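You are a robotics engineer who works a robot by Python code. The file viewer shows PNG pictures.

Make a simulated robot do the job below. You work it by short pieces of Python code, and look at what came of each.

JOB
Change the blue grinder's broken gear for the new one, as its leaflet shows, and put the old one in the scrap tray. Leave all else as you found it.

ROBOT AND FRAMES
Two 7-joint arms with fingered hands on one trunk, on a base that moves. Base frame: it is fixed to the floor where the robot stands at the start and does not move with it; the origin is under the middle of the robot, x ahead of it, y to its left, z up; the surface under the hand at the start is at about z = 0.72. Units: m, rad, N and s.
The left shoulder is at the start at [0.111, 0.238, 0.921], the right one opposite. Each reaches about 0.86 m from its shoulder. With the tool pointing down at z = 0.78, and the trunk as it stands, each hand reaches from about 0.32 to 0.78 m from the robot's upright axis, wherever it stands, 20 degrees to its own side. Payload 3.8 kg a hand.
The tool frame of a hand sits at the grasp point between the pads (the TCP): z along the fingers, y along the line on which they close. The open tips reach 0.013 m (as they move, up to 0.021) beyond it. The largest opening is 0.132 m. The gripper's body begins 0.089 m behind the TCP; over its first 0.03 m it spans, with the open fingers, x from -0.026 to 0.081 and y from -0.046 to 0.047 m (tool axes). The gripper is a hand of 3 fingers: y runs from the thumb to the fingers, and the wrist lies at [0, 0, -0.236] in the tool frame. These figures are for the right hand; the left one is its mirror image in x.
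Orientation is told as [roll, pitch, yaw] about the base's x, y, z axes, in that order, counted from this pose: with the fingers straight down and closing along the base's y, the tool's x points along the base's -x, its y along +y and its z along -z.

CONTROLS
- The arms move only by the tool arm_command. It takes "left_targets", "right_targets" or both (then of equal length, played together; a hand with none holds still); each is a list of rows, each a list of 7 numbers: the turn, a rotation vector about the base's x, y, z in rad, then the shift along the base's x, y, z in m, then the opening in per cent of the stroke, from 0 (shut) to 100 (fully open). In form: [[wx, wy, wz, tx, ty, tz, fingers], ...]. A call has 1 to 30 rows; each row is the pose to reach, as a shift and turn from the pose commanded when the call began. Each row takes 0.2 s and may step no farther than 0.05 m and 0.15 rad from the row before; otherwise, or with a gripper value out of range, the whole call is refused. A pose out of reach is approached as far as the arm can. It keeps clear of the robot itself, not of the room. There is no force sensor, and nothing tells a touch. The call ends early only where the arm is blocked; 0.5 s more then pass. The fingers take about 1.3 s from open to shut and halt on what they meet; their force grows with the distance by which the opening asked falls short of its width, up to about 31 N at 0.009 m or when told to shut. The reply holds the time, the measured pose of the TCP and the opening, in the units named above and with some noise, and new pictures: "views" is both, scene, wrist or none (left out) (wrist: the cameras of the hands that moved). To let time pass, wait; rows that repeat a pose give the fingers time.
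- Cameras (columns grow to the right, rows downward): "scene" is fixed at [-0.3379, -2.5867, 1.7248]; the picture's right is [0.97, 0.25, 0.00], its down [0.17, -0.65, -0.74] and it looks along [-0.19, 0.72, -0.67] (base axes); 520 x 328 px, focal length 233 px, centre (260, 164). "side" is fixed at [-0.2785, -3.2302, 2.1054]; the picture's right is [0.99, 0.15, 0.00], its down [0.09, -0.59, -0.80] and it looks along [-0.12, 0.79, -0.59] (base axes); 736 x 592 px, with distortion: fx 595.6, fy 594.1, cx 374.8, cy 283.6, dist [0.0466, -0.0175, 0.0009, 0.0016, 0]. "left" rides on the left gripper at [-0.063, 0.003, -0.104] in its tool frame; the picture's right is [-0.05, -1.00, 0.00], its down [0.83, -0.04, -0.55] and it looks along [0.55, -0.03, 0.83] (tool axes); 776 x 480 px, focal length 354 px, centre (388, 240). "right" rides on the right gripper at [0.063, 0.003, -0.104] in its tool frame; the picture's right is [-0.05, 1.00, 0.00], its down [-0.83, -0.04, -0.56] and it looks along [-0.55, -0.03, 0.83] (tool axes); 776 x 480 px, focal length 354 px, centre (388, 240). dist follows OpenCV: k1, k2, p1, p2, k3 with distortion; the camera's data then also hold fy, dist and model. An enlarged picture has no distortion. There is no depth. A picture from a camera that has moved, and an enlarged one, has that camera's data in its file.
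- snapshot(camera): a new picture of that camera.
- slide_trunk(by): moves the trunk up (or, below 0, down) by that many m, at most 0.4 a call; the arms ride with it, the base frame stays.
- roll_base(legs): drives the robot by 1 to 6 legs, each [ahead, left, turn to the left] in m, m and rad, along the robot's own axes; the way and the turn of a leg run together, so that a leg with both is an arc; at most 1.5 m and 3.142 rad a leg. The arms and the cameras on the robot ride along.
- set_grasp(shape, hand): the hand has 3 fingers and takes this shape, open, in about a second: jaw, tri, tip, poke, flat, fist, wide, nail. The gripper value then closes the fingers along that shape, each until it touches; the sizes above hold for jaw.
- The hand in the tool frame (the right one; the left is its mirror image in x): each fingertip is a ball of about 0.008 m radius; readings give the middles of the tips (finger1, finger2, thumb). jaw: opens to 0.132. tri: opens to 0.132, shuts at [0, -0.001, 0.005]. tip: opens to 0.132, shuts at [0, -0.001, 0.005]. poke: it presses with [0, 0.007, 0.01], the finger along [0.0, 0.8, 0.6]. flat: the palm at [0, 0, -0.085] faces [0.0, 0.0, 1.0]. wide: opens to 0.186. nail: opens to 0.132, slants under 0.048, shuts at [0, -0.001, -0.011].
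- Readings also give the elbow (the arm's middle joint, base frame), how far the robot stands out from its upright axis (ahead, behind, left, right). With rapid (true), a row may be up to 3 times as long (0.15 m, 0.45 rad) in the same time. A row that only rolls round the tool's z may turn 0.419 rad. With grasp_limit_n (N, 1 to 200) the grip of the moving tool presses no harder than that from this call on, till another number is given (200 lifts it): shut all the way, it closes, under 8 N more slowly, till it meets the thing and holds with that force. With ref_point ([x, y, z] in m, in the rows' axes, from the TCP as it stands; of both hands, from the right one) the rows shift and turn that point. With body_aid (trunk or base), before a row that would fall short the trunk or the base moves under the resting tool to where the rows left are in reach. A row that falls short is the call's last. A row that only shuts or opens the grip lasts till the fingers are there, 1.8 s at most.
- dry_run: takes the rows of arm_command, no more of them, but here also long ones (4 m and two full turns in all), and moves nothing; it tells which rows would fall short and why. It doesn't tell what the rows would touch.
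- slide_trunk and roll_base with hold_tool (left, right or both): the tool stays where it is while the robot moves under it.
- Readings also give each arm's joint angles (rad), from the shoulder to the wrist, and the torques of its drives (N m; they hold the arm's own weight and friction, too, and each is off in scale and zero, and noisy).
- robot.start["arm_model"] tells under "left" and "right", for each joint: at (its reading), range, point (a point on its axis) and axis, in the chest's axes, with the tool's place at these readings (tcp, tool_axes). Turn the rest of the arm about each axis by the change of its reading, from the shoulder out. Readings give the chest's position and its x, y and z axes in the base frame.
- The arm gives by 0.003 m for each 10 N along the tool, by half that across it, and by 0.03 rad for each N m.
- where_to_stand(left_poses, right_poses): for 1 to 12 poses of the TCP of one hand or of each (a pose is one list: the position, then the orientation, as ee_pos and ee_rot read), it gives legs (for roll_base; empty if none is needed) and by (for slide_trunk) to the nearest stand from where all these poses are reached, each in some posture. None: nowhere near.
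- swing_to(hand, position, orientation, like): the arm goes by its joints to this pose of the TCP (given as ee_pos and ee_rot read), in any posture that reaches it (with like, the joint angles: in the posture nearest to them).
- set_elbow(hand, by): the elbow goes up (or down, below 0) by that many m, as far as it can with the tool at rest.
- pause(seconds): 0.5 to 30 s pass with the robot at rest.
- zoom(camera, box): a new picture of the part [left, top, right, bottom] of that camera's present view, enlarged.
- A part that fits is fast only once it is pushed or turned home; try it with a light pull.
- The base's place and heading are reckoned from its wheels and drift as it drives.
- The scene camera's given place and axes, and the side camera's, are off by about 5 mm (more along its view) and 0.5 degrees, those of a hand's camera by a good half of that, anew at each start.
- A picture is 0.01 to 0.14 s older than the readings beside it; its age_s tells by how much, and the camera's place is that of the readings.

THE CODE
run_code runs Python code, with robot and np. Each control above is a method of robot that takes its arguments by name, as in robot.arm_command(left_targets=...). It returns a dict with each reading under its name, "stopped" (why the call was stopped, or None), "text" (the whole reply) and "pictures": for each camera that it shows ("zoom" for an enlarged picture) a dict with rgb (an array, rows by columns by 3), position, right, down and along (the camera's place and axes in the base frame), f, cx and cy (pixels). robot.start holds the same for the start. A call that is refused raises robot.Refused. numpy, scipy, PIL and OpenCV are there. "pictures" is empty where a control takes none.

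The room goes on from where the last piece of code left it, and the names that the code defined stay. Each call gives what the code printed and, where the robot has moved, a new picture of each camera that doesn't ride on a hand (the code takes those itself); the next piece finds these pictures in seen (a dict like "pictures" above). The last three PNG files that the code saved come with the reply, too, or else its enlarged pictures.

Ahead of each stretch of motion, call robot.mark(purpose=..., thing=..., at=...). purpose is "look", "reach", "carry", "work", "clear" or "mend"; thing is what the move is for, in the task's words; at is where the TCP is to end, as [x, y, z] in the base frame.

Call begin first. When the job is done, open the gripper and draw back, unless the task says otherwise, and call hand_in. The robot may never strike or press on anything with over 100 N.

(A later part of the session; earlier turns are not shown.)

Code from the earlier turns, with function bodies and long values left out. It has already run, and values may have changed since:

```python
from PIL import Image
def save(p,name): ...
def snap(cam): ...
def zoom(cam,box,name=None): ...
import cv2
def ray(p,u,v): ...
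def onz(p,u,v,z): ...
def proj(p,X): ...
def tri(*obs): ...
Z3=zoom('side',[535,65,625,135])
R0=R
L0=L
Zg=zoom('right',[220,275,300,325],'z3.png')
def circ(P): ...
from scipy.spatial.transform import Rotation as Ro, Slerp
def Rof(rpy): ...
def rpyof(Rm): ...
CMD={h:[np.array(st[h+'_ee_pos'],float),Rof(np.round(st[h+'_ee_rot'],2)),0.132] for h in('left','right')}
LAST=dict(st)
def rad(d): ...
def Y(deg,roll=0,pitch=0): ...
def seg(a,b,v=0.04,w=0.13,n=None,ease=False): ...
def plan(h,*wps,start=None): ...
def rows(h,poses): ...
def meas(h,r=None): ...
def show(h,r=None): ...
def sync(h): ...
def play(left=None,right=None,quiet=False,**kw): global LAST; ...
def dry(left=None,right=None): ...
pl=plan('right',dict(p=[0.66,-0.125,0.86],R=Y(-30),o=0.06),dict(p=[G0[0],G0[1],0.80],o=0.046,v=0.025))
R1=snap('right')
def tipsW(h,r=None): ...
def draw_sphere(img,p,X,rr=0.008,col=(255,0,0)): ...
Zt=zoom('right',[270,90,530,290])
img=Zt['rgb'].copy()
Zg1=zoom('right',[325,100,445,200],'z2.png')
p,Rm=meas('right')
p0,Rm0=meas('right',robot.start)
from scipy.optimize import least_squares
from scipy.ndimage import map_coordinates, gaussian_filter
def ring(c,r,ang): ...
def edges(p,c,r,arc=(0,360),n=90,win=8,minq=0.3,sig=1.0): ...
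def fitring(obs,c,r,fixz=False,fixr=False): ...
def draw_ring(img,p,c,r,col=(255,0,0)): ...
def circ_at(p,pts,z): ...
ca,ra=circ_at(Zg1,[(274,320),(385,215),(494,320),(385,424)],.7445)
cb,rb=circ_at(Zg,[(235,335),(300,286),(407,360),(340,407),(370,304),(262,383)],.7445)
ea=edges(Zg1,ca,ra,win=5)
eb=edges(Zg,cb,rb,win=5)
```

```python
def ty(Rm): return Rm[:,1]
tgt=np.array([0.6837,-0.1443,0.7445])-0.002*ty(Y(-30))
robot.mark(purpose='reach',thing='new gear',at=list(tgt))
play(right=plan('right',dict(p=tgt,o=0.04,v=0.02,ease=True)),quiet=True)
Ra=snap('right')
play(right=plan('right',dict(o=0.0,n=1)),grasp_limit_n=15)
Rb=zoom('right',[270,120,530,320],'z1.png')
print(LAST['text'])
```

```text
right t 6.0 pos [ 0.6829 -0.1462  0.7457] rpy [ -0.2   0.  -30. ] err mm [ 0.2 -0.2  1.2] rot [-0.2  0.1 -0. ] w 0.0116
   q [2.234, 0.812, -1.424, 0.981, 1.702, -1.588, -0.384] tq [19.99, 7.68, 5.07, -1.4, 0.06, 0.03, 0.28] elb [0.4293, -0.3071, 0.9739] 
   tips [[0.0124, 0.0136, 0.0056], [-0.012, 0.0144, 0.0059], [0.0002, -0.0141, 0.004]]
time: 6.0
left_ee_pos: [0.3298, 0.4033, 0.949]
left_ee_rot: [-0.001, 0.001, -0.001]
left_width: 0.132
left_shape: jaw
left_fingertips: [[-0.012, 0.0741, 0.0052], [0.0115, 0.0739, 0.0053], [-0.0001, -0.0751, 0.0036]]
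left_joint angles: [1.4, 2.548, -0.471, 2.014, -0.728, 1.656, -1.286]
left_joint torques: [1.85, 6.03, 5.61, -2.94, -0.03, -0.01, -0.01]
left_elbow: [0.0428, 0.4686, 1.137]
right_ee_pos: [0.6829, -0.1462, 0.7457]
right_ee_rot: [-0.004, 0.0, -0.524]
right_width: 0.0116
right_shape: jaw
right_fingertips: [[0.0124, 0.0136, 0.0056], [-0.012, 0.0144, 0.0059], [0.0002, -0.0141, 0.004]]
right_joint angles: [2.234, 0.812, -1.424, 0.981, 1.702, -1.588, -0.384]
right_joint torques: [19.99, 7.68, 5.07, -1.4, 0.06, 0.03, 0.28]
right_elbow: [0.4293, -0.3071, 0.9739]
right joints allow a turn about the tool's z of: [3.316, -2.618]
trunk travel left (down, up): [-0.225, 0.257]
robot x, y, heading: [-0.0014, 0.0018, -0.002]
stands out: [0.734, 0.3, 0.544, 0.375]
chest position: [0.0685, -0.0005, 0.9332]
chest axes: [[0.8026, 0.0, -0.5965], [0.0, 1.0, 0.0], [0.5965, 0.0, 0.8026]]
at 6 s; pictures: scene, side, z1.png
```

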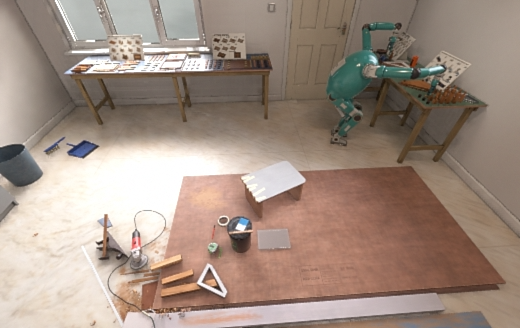

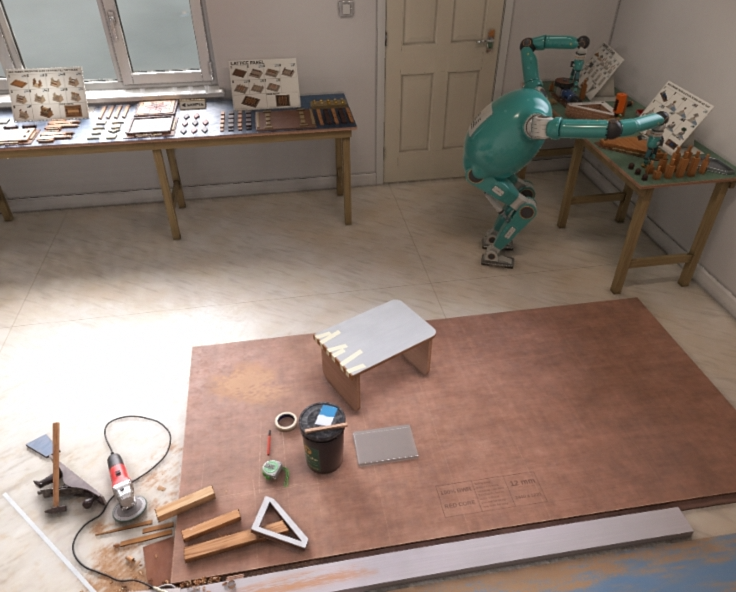

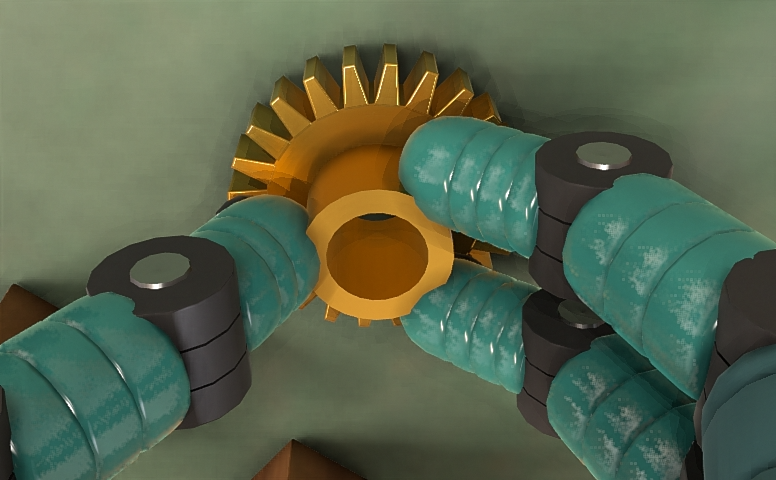

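```python
TH=rad(19.0);EA=np.array([np.cos(TH),np.sin(TH),0]);EB=np.array([-np.sin(TH),np.cos(TH),0])
def AB(a,b,z=0): return a*EA+b*EB+np.array([0,0,z])
def ab(X): return np.array([np.dot(X,EA),np.dot(X,EB),X[2]])
S=zoom('side',[330,100,700,300])
print('wall',[ab(onz(S,u,v,0)) for u,v in [((385-330)*1.989,(183-100)*1.989),((460-330)*1.989,(176-100)*1.989)]],S['f'],S['cx'],S['cy'])
pl=plan('right',dict(z=0.785,v=0.02),dict(p=[0.64,-0.15,0.88],R=Y(-22,0,-3)),dict(p=[0.43,-0.17,1.03],R=Y(0,0,-20),v=0.045))
dry(right=pl)
robot.mark(purpose='carry',thing='new gear',at=[0.43,-0.17,1.03])
play(right=pl)
R2=snap('right');save(R2,'r.png')
zoom('side',[575,70,665,142],'z1.png')
```

```text
wall [array([-0.3187,  2.0011,  0.    ]), array([0.3785, 2.0359, 0.    ])] 1200.2 90.1 462.5
every row is in reach
right fingertips at the last pose, as now bent (base frame): [[0.42, -0.156, 1.022], [0.443, -0.156, 1.03], [0.431, -0.184, 1.027]]
right t 8.9 pos [ 0.4297 -0.1701  1.0306] rpy [ -0.2 -20.   -0.1] err mm [-0.3 -0.1  0.6] rot [-0.2  0.  -0.1] w 0.0102
   q [2.763, 1.333, -1.119, 1.976, 2.018, -1.939, -0.223] tq [9.88, 1.5, 3.23, -3.66, -0.37, -0.03, 0.08] elb [0.3091, -0.4301, 1.1125] 
   tips [[0.0124, 0.0136, 0.0056], [-0.0118, 0.0126, 0.0046], [-0.0006, -0.013, 0.0045]]
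at 9 s; pictures: scene, side, r.png, z1.png
```

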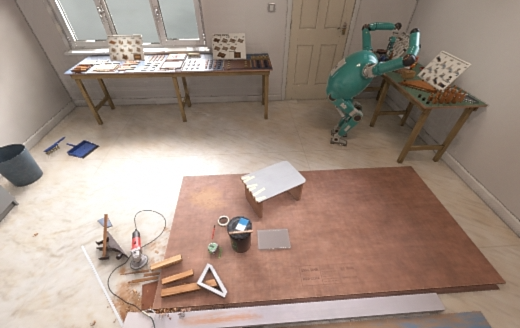

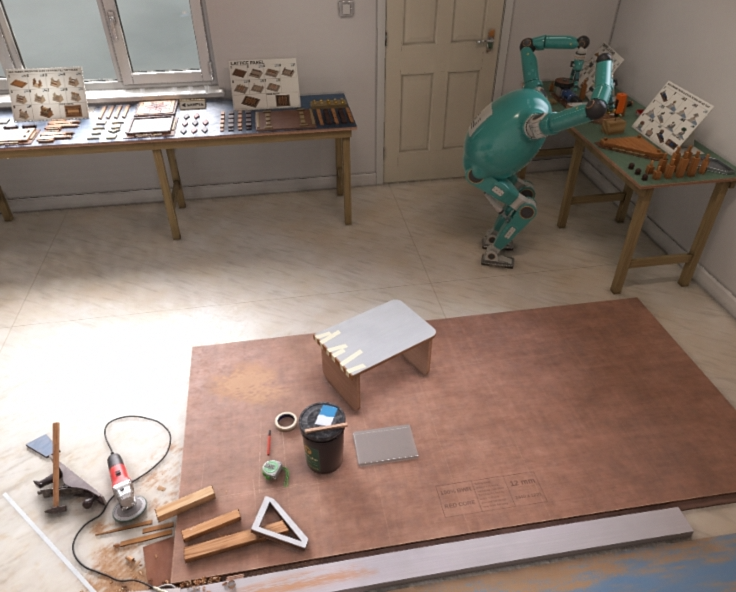

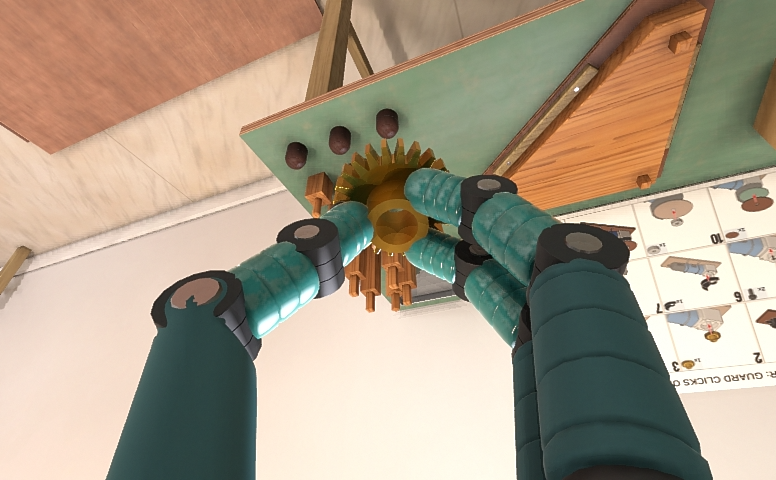

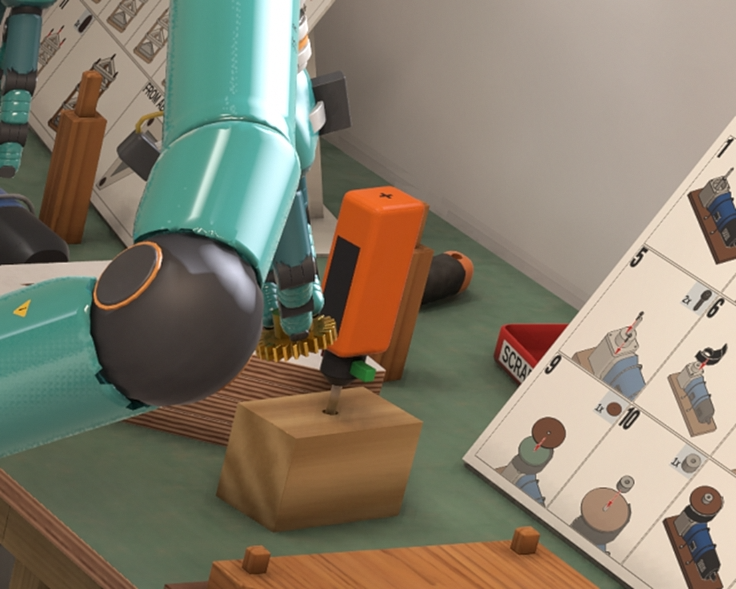

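```python
def roll_to(a,b,head=19.0,**kw):
    global LAST
    x,y,h=LAST['robot x, y, heading'];T=AB(a,b)[:2]-[x,y]
    loc=np.array([[np.cos(h),np.sin(h)],[-np.sin(h),np.cos(h)]])@T;w=rad(head)-h
    if abs(w)>1e-3:
        loc=np.linalg.solve(np.array([[np.sin(w),-(1-np.cos(w))],[1-np.cos(w),np.sin(w)]])/w,loc)
    r=robot.roll_base(legs=[[float(loc[0]),float(loc[1]),float(w)]],**kw);LAST=r
    for hh in CMD: sync(hh)
    x,y,h=r['robot x, y, heading'];print('base',ab([x,y,0]),np.rad2deg(h),r['stopped'])
    return r
robot.mark(purpose='carry',thing='new gear',at=list(AB(0.48,0.08,1.03)))
roll_to(0.05,0.25)
show('right');show('left')
R3=snap('right');Image.fromarray(R3['rgb'][::-1,::-1]).save('r.png')
L3=snap('left');save(L3,'l.png')
zoom('side',[555,55,665,142],'z1.png')
```

```text
base [0.0491 0.249  0.    ] 19.423269254934908 None
right t 11.9 pos [0.4271 0.2314 1.0307] rpy [ -0.2 -19.9  19.4] err mm [0. 0. 0.] rot [0. 0. 0.] w 0.0102
   q [2.763, 1.332, -1.119, 1.969, 2.019, -1.943, -0.225] tq [9.87, 1.21, 3.43, -3.45, -0.41, 0.12, 0.22] elb [0.401, -0.0569, 1.1135] 
   tips [[0.0124, 0.0136, 0.0056], [-0.0118, 0.0126, 0.0046], [-0.0006, -0.013, 0.0045]]
left t 11.9 pos [0.1419 0.7419 0.9506] rpy [-0.1 -0.1 19.4] err mm [0. 0. 0.] rot [0. 0. 0.] w 0.132
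   q [1.401, 2.548, -0.469, 2.012, -0.728, 1.66, -1.286] tq [1.55, 5.95, 5.64, -3.02, -0.07, -0.02, -0.04] elb [-0.1522, 0.7046, 1.139] 
   tips [[-0.012, 0.0741, 0.0052], [0.0115, 0.0739, 0.0053], [-0.0001, -0.0751, 0.0036]]
at 12 s; pictures: scene, side, r.png, l.png, z1.png
```

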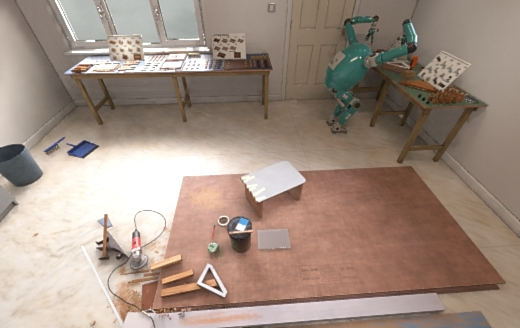

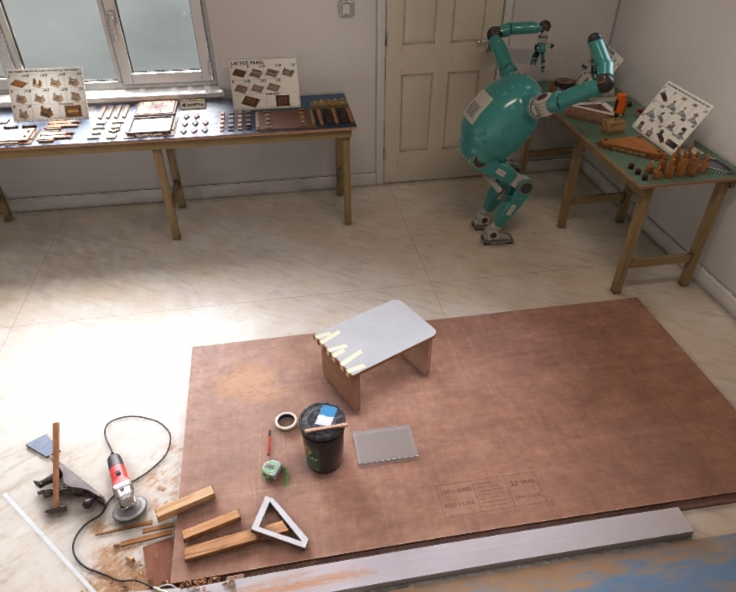

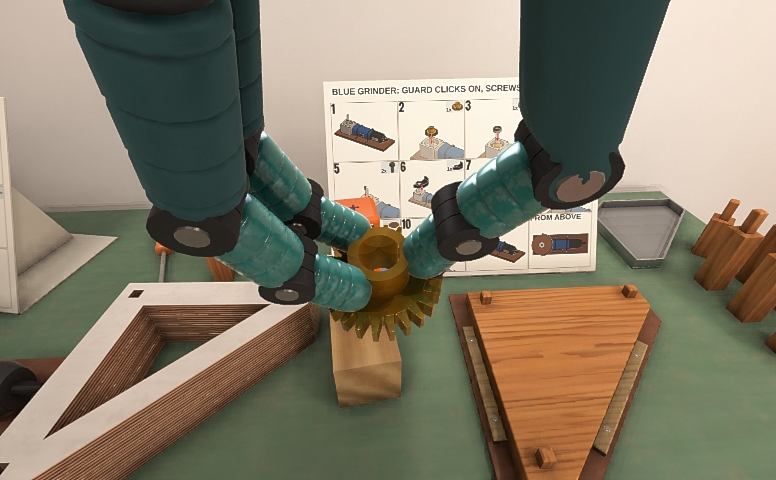

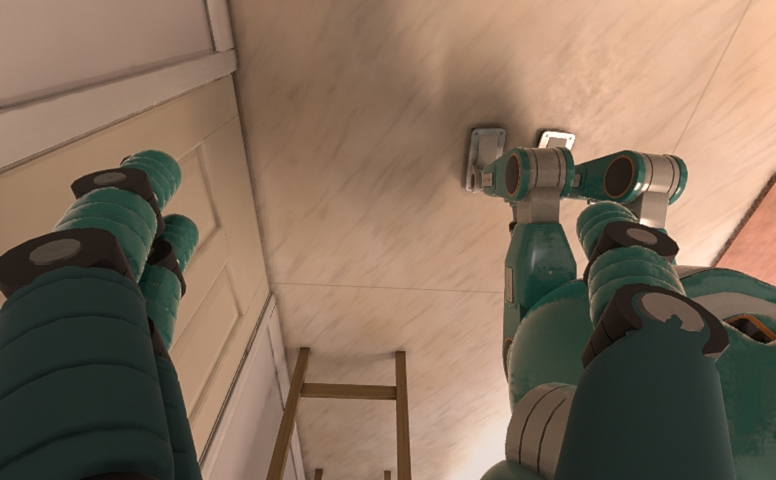

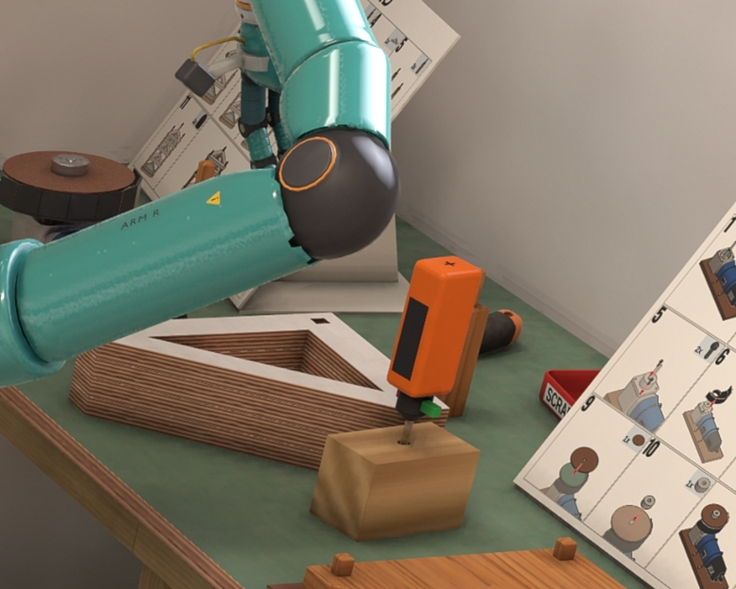

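```python
def zoomR(box,name,cam='right'):
    # box given in the upside-down (upright) picture
    l,t,r,b=box;p=zoom(cam,[776-r,480-b,776-l,480-t])
    Image.fromarray(p['rgb'][::-1,::-1]).save(name)
    q=dict(p);q['rgb']=p['rgb'][::-1,::-1].copy();q['right']=-np.array(p['right']);q['down']=-np.array(p['down']);q['cx']=776-p['cx'];q['cy']=480-p['cy']
    return q
def flip(p):
    q=dict(p);q['rgb']=p['rgb'][::-1,::-1].copy();q['right']=-np.array(p['right']);q['down']=-np.array(p['down']);q['cx']=776-p['cx'];q['cy']=480-p['cy'];return q
zoomR([330,95,460,175],'z1.png');zoomR([330,150,460,230],'z2.png');zoomR([420,95,550,175],'z3.png')
```

```text
at 12 s; pictures: z1.png, z2.png, z3.png
```

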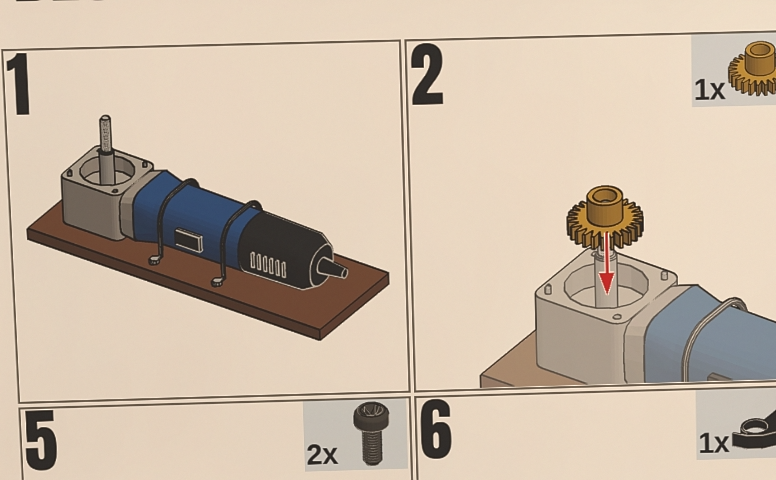

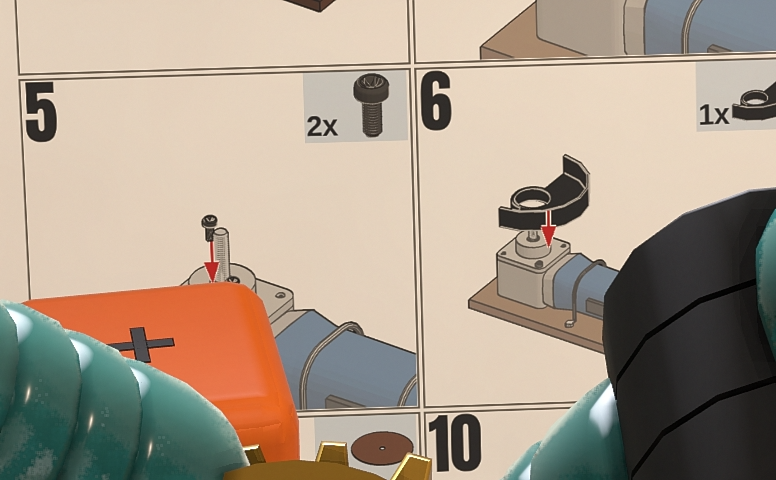

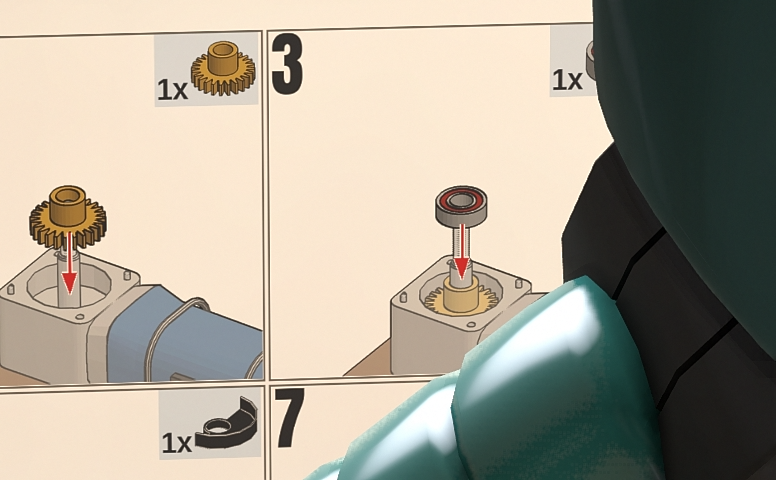

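```python
ZD=zoom('side',[595,88,645,138],'z1.png');zoom('side',[545,60,595,100],'z2.png');zoom('scene',[385,45,435,85],'z3.png')
```

```text
at 12 s; pictures: z1.png, z2.png, z3.png
```

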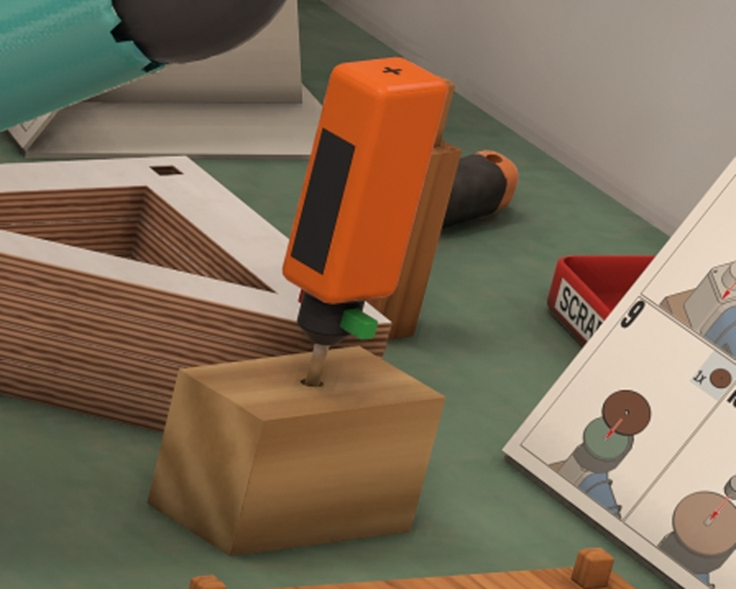

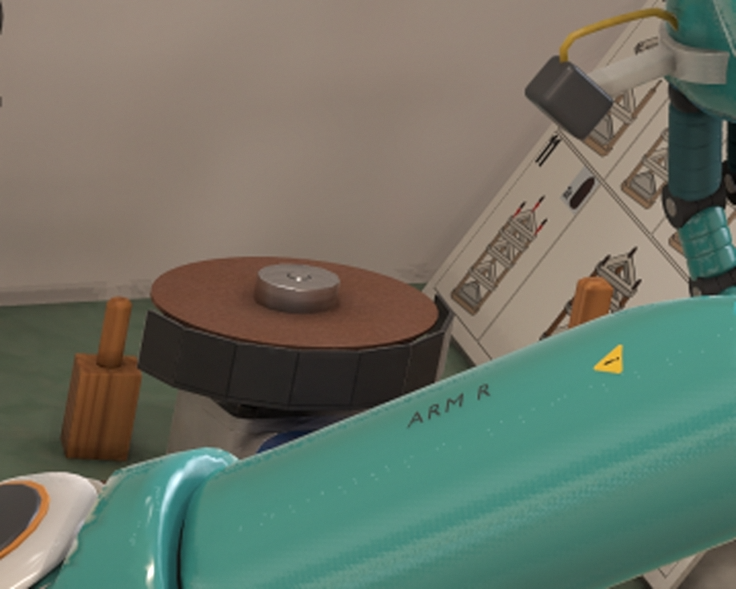

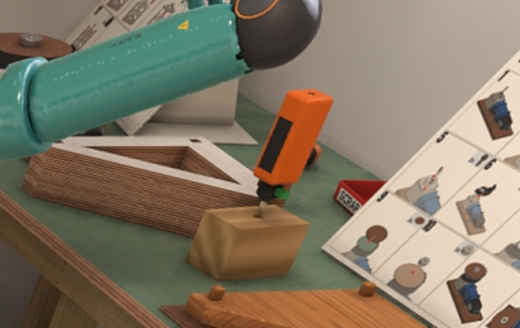

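```python
robot.mark(purpose='carry',thing='new gear',at=list(AB(0.53,0.41,1.03)))
roll_to(0.10,0.58)
show('right');show('left')
R4=flip(snap('right'));save(R4,'r.png')
L4=snap('left');save(L4,'l.png')
Z4=zoom('side',[535,45,665,142],'z1.png')
```

```text
base [0.0891 0.5346 0.    ] 19.251381916395662 stopped in leg 1: the robot was blocked (the scanner: something stands in an arm's way); the commanded pose is now the measured one
right t 19.0 pos [0.3755 0.5124 1.0315] rpy [ -0.2 -19.9  19. ] err mm [0. 0. 0.] rot [0. 0. 0.] w 0.0108
   q [2.763, 1.332, -1.119, 1.969, 2.019, -1.943, -0.225] tq [10.28, 1.57, 3.4, -3.07, -0.32, 0.13, 0.16] elb [0.345, 0.23, 1.1148] 
   tips [[0.0124, 0.0136, 0.0056], [-0.0118, 0.0126, 0.0046], [-0.0006, -0.013, 0.0045]]
left t 19.0 pos [0.0923 1.0236 0.95  ] rpy [ 0.   0.1 19.1] err mm [0. 0. 0.] rot [0. 0. 0.] w 0.132
   q [1.401, 2.548, -0.469, 2.012, -0.728, 1.66, -1.286] tq [1.75, 5.83, 5.72, -3.14, -0.02, -0.02, -0.02] elb [-0.2017, 0.9879, 1.1369] 
   tips [[-0.012, 0.0741, 0.0052], [0.0115, 0.0739, 0.0053], [-0.0001, -0.0751, 0.0036]]
at 19 s; pictures: scene, side, r.png, l.png, z1.png
```

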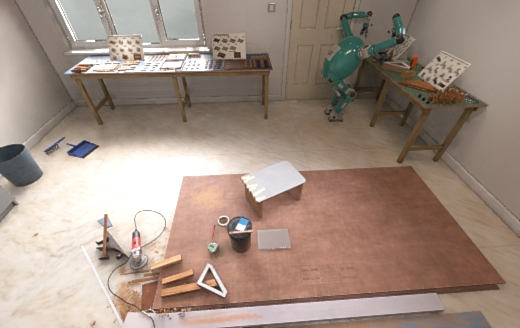

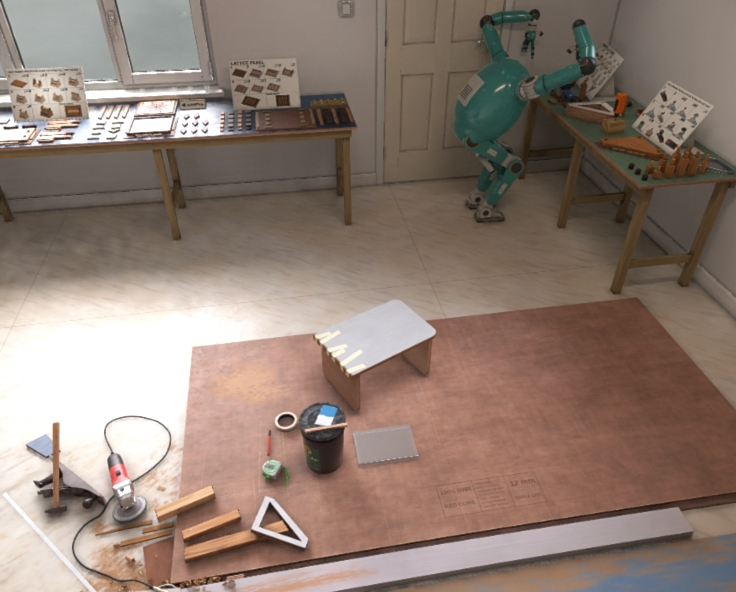

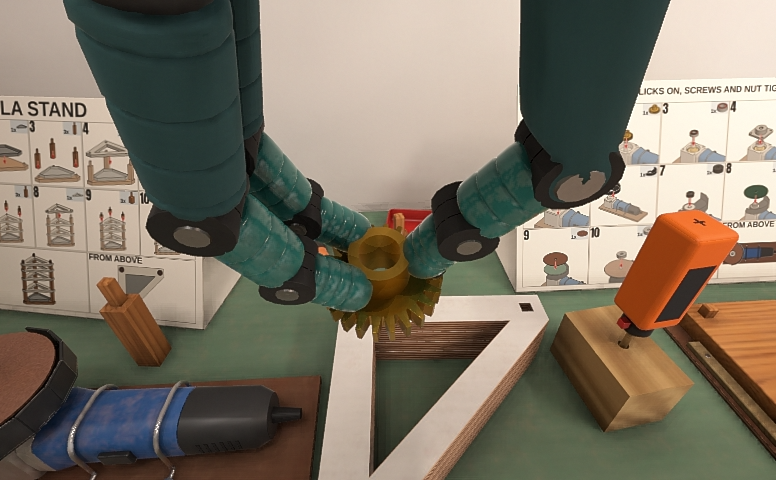

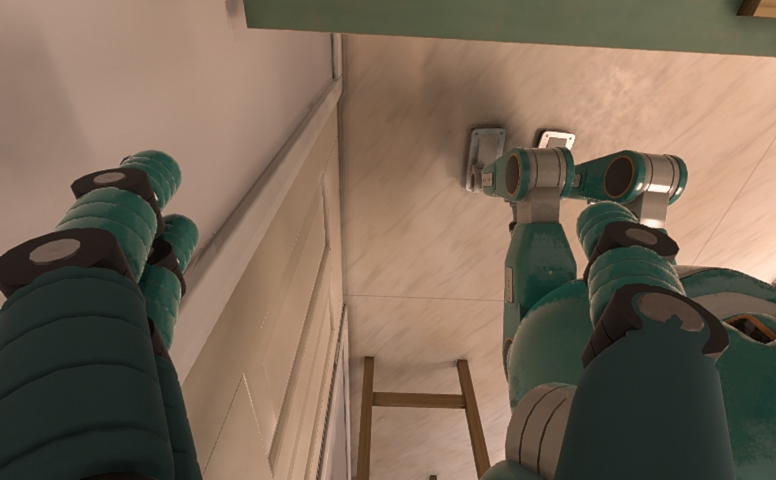

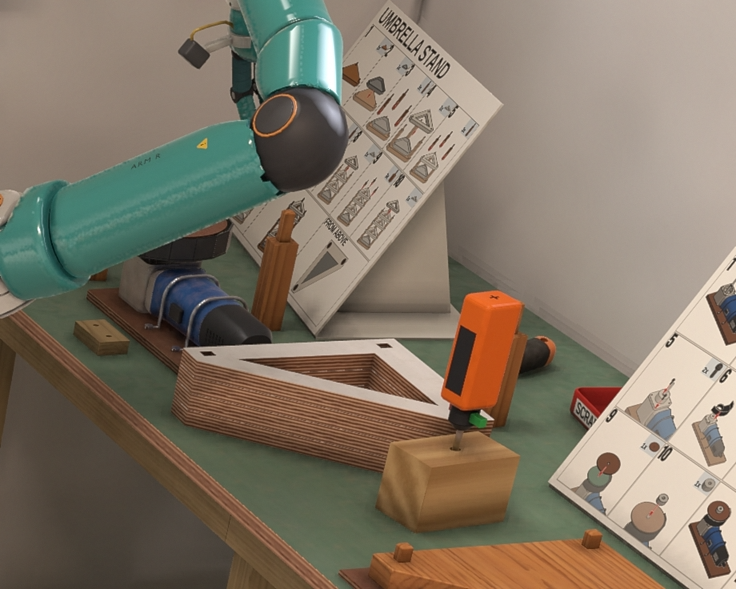

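```python
print('wall floor',[ab(onz(L4,u,v,0)) for u,v in [(342,40),(342,100),(343,290),(348,305),(350,450)]])
print('wall floor L3',[ab(onz(L3,u,v,0)) for u,v in [(234,10),(236,75),(271,290)]])
print('table',[ab(onz(L4,u,v,.72)) for u,v in [(247,28),(244,0),(500,42),(776,56),(737,15)]])
def ortho(ps,z,a0,a1,b0,b1,s=900):
    A,B=np.meshgrid(np.arange(a1,a0,-1/s),np.arange(b1,b0,-1/s),indexing='ij')
    X=A[...,None]*EA+B[...,None]*EB+[0,0,z];out=np.zeros(A.shape+(3,),np.uint8)
    for p in ps:
        uv=proj(p,X.reshape(-1,3)).reshape(A.shape+(2,)).astype(np.float32)-.5
        im=cv2.remap(p['rgb'],uv[...,0],uv[...,1],cv2.INTER_LINEAR);H,W=p['rgb'].shape[:2]
        m=(uv[...,0]>=0)&(uv[...,0]<W-1)&(uv[...,1]>=0)&(uv[...,1]<H-1)&((X-p['position'])@p['along']>0);out[m]=im[m]
    st_=0.1 if a1-a0>0.3 else 0.02
    for a in np.arange(np.ceil(a0/st_)*st_,a1,st_):
        y=int((a1-a)*s);cv2.line(out,(0,y),(12,y),(255,255,0),1);cv2.putText(out,'%.2f'%a,(14,y+4),0,.4,(255,255,0),1)
        for b in np.arange(np.ceil(b0/st_)*st_,b1,st_): cv2.circle(out,(int((b1-b)*s),y),1,(255,255,0),-1)
    for b in np.arange(np.ceil(b0/st_)*st_,b1,st_):
        x=int((b1-b)*s);cv2.putText(out,'%.2f'%b,(x-12,12),0,.4,(255,255,0),1)
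    return out
Image.fromarray(ortho([L4,L0,R4],.72,0.42,1.15,-0.1,1.15)).save('z1.png')
Image.fromarray(ortho([L4,L0,R3],.72,0.42,1.15,-0.1,1.15)).save('z2.png')
ZR4=zoomR([540,200,760,440],'z3.png')
```

```text
wall floor [array([0.3982, 1.0567, 0.    ]), array([0.2493, 1.0593, 0.    ]), array([-0.4674,  1.068 ,  0.    ]), array([-0.5479,  1.0489,  0.    ]), array([-1.7292,  1.0469,  0.    ])]
wall floor L3 [array([0.4026, 1.0435, 0.    ]), array([0.2518, 1.0654, 0.    ]), array([-0.532 ,  1.0673,  0.    ])]
table [array([0.46  , 1.0547, 0.72  ]), array([0.4789, 1.0539, 0.72  ]), array([0.4613, 0.8472, 0.72  ]), array([0.4638, 0.6122, 0.72  ]), array([0.4903, 0.6626, 0.72  ])]
at 19 s; pictures: z1.png, z2.png, z3.png
```

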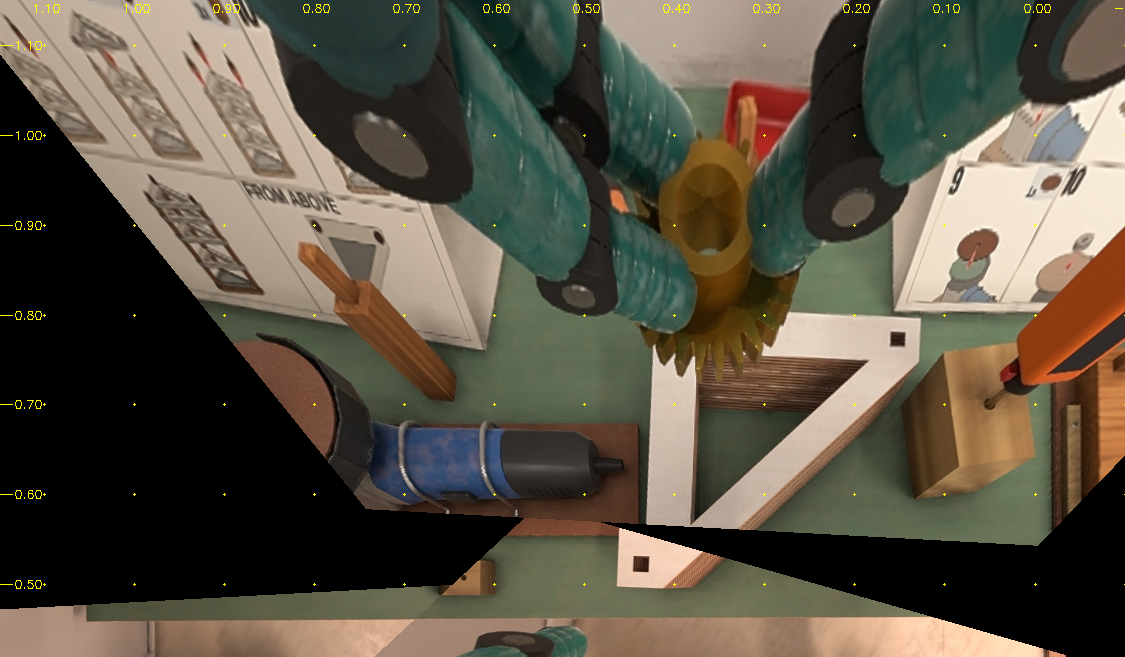

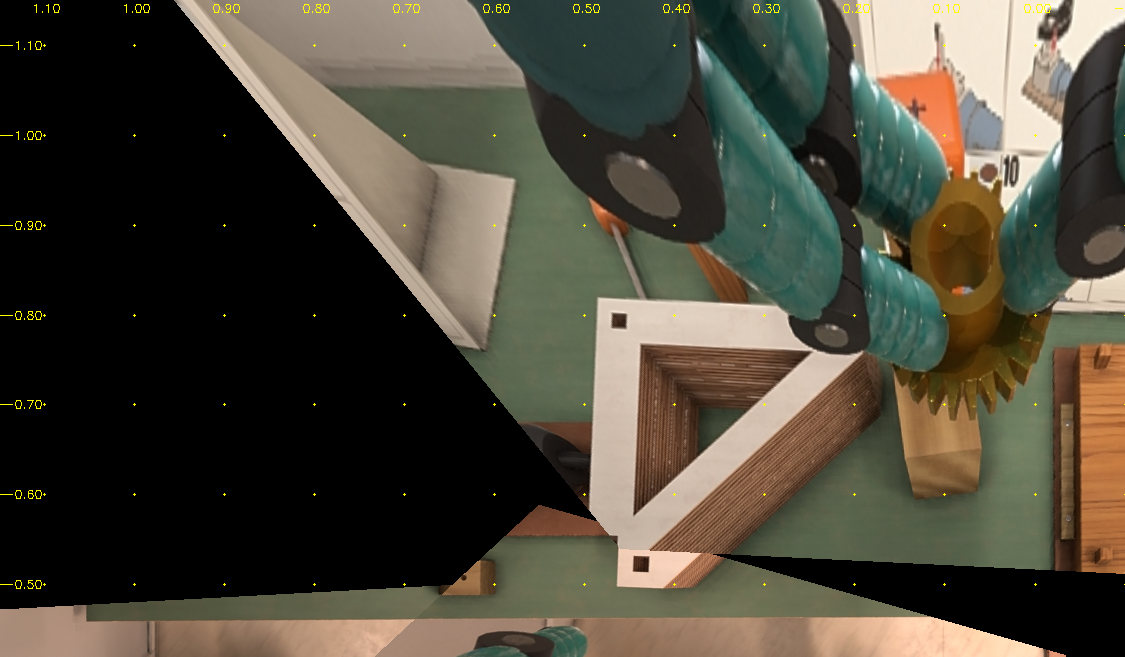

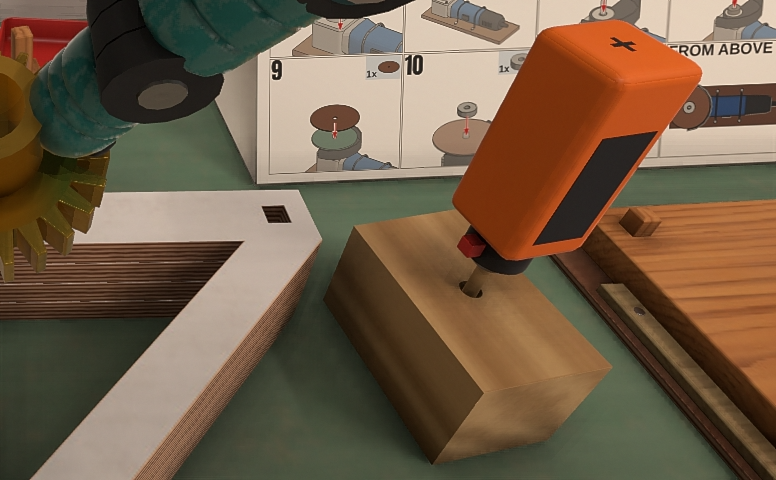

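```python
robot.mark(purpose='mend',thing='stand at the grinder, clear of the wall',at=list(AB(0.61,0.43,1.03)))
roll_to(0.15,0.44,39.0)
show('right');show('left');print(ab(np.array(LAST['left_elbow'])))
R5=flip(snap('right'));save(R5,'r.png')
L5=snap('left');save(L5,'l.png')
Z5=zoom('side',[440,10,700,220],'z1.png')
```

```text
base [0.1507 0.4357 0.    ] 39.07572162792215 None
right t 20.9 pos [0.4427 0.6005 1.0322] rpy [ -0.2 -19.7  38.8] err mm [0. 0. 0.] rot [0. 0. 0.] w 0.0108
   q [2.763, 1.332, -1.119, 1.969, 2.019, -1.943, -0.225] tq [10.02, 2.11, 3.93, -2.91, -0.45, 0.25, 0.2] elb [0.5146, 0.3198, 1.1139] 
   tips [[0.0124, 0.0136, 0.0056], [-0.0118, 0.0126, 0.0046], [-0.0006, -0.013, 0.0045]]
left t 20.9 pos [0.0061 0.9852 0.9507] rpy [ 0.1  0.  38.7] err mm [0. 0. 0.] rot [0. 0. 0.] w 0.132
   q [1.403, 2.548, -0.469, 2.012, -0.728, 1.66, -1.286] tq [1.14, 5.42, 5.89, -3.11, -0.03, -0.01, -0.02] elb [-0.2625, 0.8519, 1.1361] 
   tips [[-0.012, 0.0741, 0.0052], [0.0115, 0.0739, 0.0053], [-0.0001, -0.0751, 0.0036]]
[0.0292 0.8909 1.1361]
at 21 s; pictures: scene, side, r.png, l.png, z1.png
```

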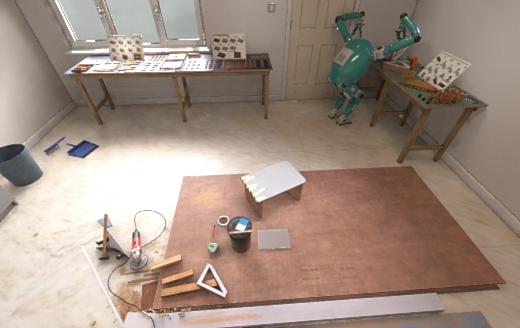

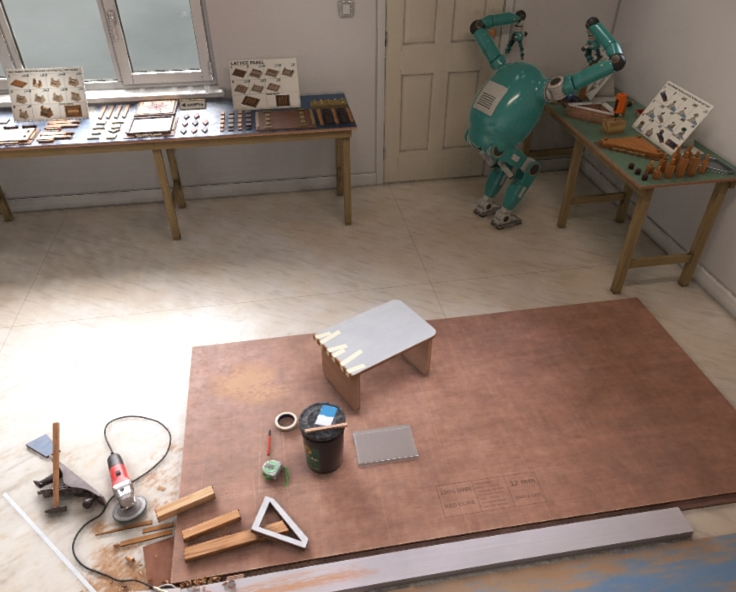

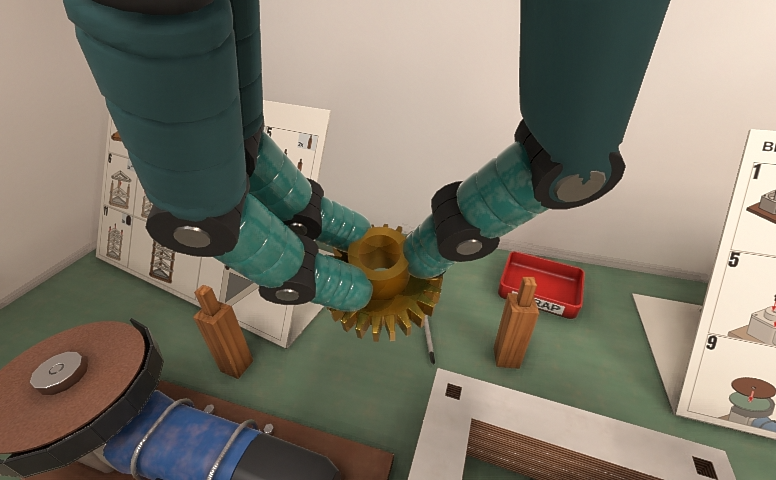

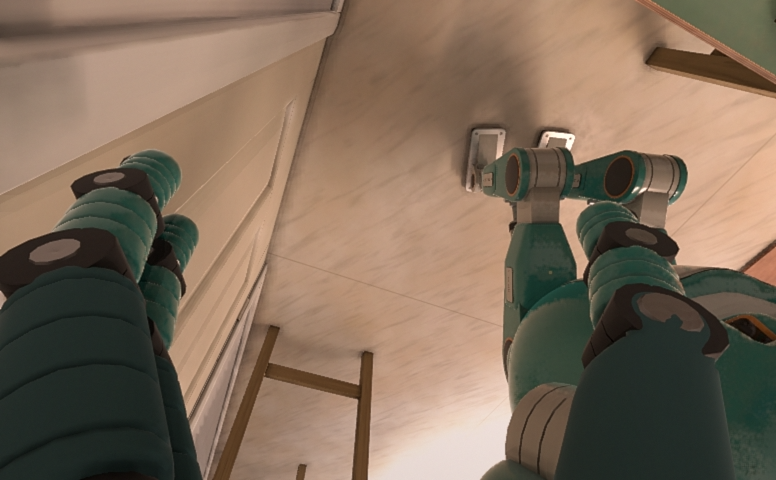

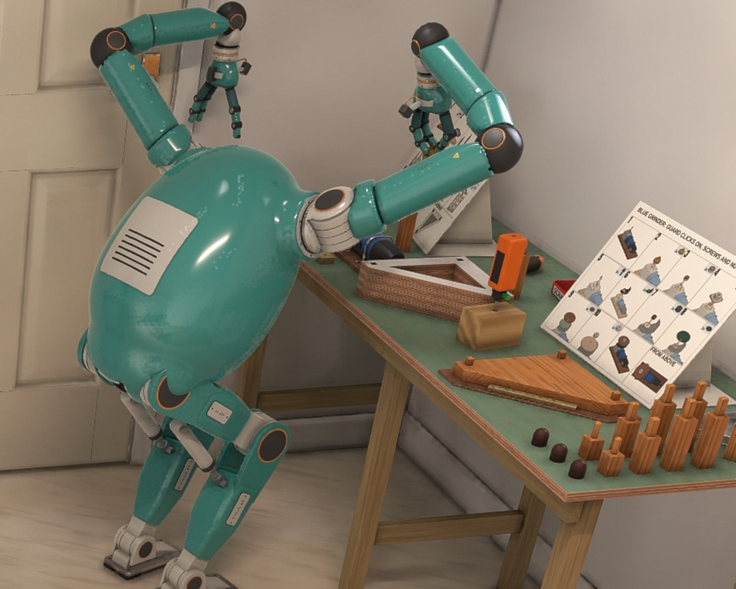

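```python
ZG5=zoomR([0,305,240,480],'z1.png');zoomR([390,300,480,375],'z2.png')
o,d=None,None
def onb(p,u,v,b):
    o,d=ray(p,u,v);return o+d*(b-o@EB)/(d@EB)
print('door plate',ab(onb(Z5,151,66,1.067)))
print('nut',ab(tri((R5,56,369),(Z3,247,119))[0]),tri((R5,56,369),(Z3,247,119)))
print('scrap',[ab(onz(R5,u,v,.745)) for u,v in [(509,251),(584,266),(582,303),(500,286)]],[ab(onz(R5,u,v,.72)) for u,v in [(500,300),(576,319)]])
print('pegs',ab(onz(R5,510,360,.72)),ab(onz(R5,235,366,.72)),'sd tip',ab(onz(R5,434,362,.73)))
print('pegtop',ab(tri((R5,204,289),(R4,106,281))[0]),ab(tri((R5,529,280),(R4,399,215))[0]))
print('tri top',ab(tri((R5,454,392),(R3 if False else flip(R3),135,294))[0]),ab(tri((R5,704,466),(R4,526,307))[0]))
print('driver top',ab(tri((R4,699,222),(ZD,391,71))[0]),tri((R4,699,222),(ZD,391,71))[1], 'hole',ab(tri((ZR4,471,290),(ZD,312,383))[0]))
Image.fromarray(ortho([R4,R5],.72,0.42,1.15,-0.1,1.15)).save('z3.png')
```

```text
door plate [0.2178 1.067  1.0597]
nut [0.611  0.701  0.8533] (array([0.3495, 0.8618, 0.8533]), [0.0068, 0.0068])
scrap [array([1.0169, 0.3403, 0.745 ]), array([1.0097, 0.2282, 0.745 ]), array([0.925 , 0.2412, 0.745 ]), array([0.9284, 0.3506, 0.745 ])] [array([0.9256, 0.3463, 0.72  ]), array([0.9175, 0.2426, 0.72  ])]
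pegs [0.823  0.3294 0.72  ] [0.7177 0.6584 0.72  ] sd tip [0.7864 0.4198 0.73  ]
pegtop [0.7205 0.6571 0.8521] [0.8188 0.3361 0.8587]
tri top [0.7151 0.391  0.7946] [0.7083 0.1931 0.7941]
driver top [0.66   0.0996 0.9452] [0.0029, 0.0029] hole [0.6587 0.1029 0.7878]
at 21 s; pictures: z1.png, z2.png, z3.png
```

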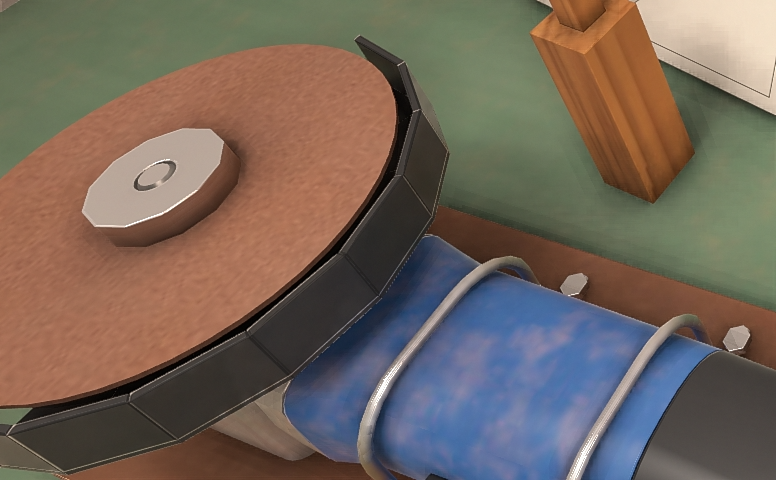

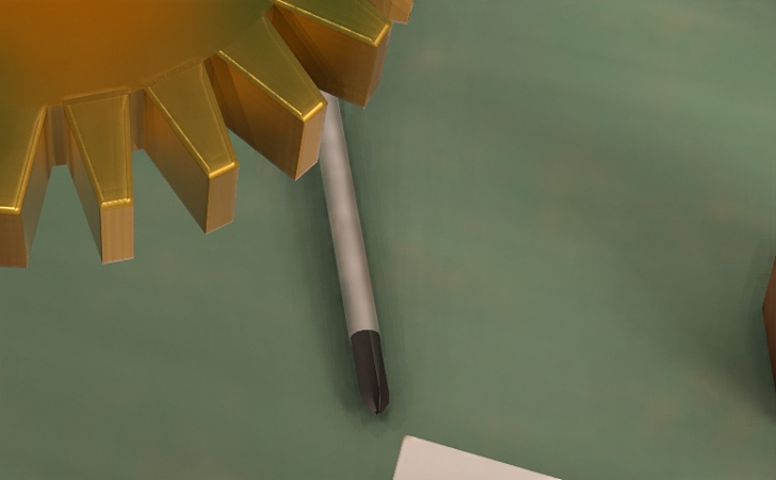

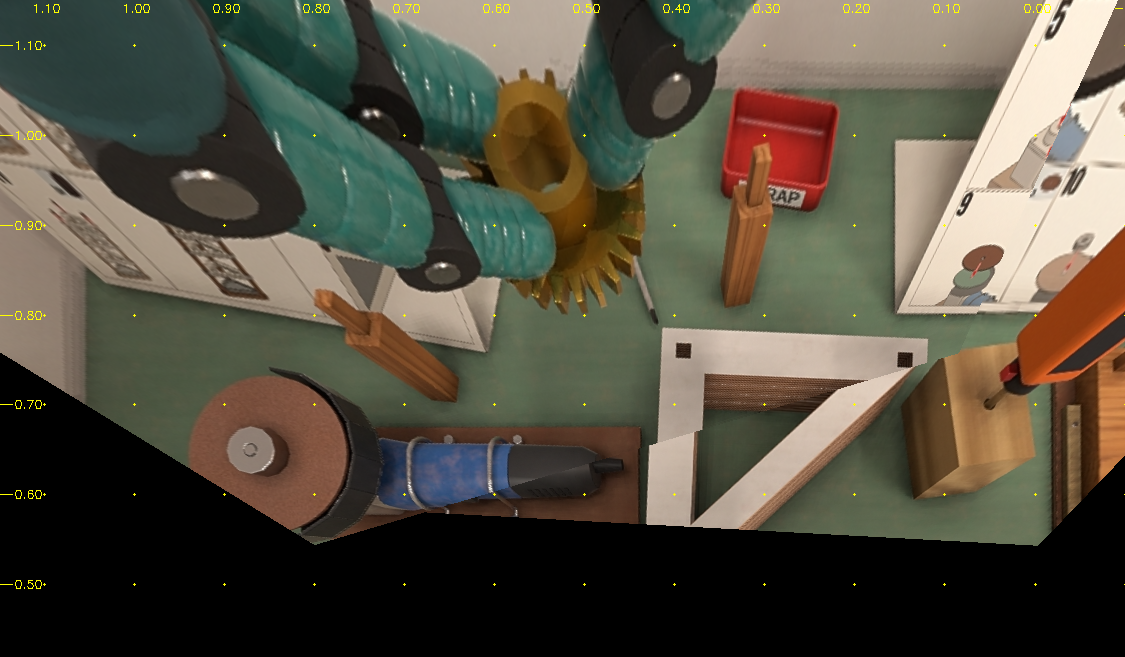

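```python
robot.mark(purpose='reach',thing='grinder (working height)',at=list(CMD['left'][0]))
r=robot.slide_trunk(by=0.18,hold_tool='both');LAST=r
for h in CMD: sync(h)
print(r['text'])
AM=robot.start['arm_model']
def fk(h,q,r=None):
    r=r or LAST;m=AM[h];T=np.eye(4);pts=[]
    for i in range(7):
        ax=np.array(m['axis'][i]);pt=np.array(m['point'][i]);pts.append((T@np.r_[pt,1])[:3])
        Rm=Ro.from_rotvec(ax/np.linalg.norm(ax)*(q[i]-m['at'][i])).as_matrix();A=np.eye(4);A[:3,:3]=Rm;A[:3,3]=pt-Rm@pt;T=T@A
    C=np.array(r['chest axes']).T;c=np.array(r['chest position'])
    return C@(T@np.r_[m['tcp'],1])[:3]+c,C@T[:3,:3]@np.array(m['tool_axes']).T,np.array(pts)@C.T+c
for h in CMD:
    p,Rm,pts=fk(h,LAST[h+'_joint angles']);print(h,p,np.rad2deg(rpyof(Rm)),'shoulder',ab(pts[1]),'elbow',ab(pts[3]),'wrist',ab(pts[5]))
```

```text
time: 24.8
left_ee_pos: [0.005, 0.985, 0.9504]
left_ee_rot: [0.001, 0.0, 0.676]
left_width: 0.132
left_shape: jaw
left_fingertips: [[-0.012, 0.0741, 0.0052], [0.0115, 0.0739, 0.0053], [-0.0001, -0.0751, 0.0036]]
left_joint angles: [1.087, 2.217, -0.749, 2.26, -1.129, 1.253, -1.075]
left_joint torques: [5.62, 8.11, 6.77, -1.53, -0.02, 0.0, -0.03]
left_elbow: [-0.2702, 0.9091, 1.2685]
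right_ee_pos: [0.4434, 0.6005, 1.0298]
right_ee_rot: [-0.003, -0.344, 0.675]
right_width: 0.0108
right_shape: jaw
right_fingertips: [[0.0124, 0.0136, 0.0056], [-0.0118, 0.0126, 0.0046], [-0.0006, -0.013, 0.0045]]
right_joint angles: [2.253, 1.384, -1.358, 2.295, 1.705, -1.497, -0.152]
right_joint torques: [11.46, 4.35, 4.39, -2.55, -0.5, 0.05, 0.24]
right_elbow: [0.5038, 0.2758, 1.2462]
trunk travel left (down, up): [-0.406, 0.075]
robot x, y, heading: [0.0009, 0.4608, 0.682]
stands out: [0.454, 0.28, 0.597, 0.525]
chest position: [0.0258, 0.4824, 1.1077]
chest axes: [[0.717, 0.5766, -0.3917], [-0.6267, 0.7792, 0.0], [0.3053, 0.2455, 0.9201]]
left [0.0041 0.9847 0.9502] [-0.0083  0.097  38.8465] shoulder [0.137  0.6865 1.1024] elbow [0.0375 0.9463 1.268 ] wrist [0.3248 0.9299 1.1866]
right [0.4425 0.6    1.0316] [ -0.1724 -19.8067  38.8704] shoulder [0.3031 0.2438 1.1229] elbow [0.565  0.099  1.2466] wrist [0.5381 0.3966 1.2539]
at 25 s; pictures: scene, side
```

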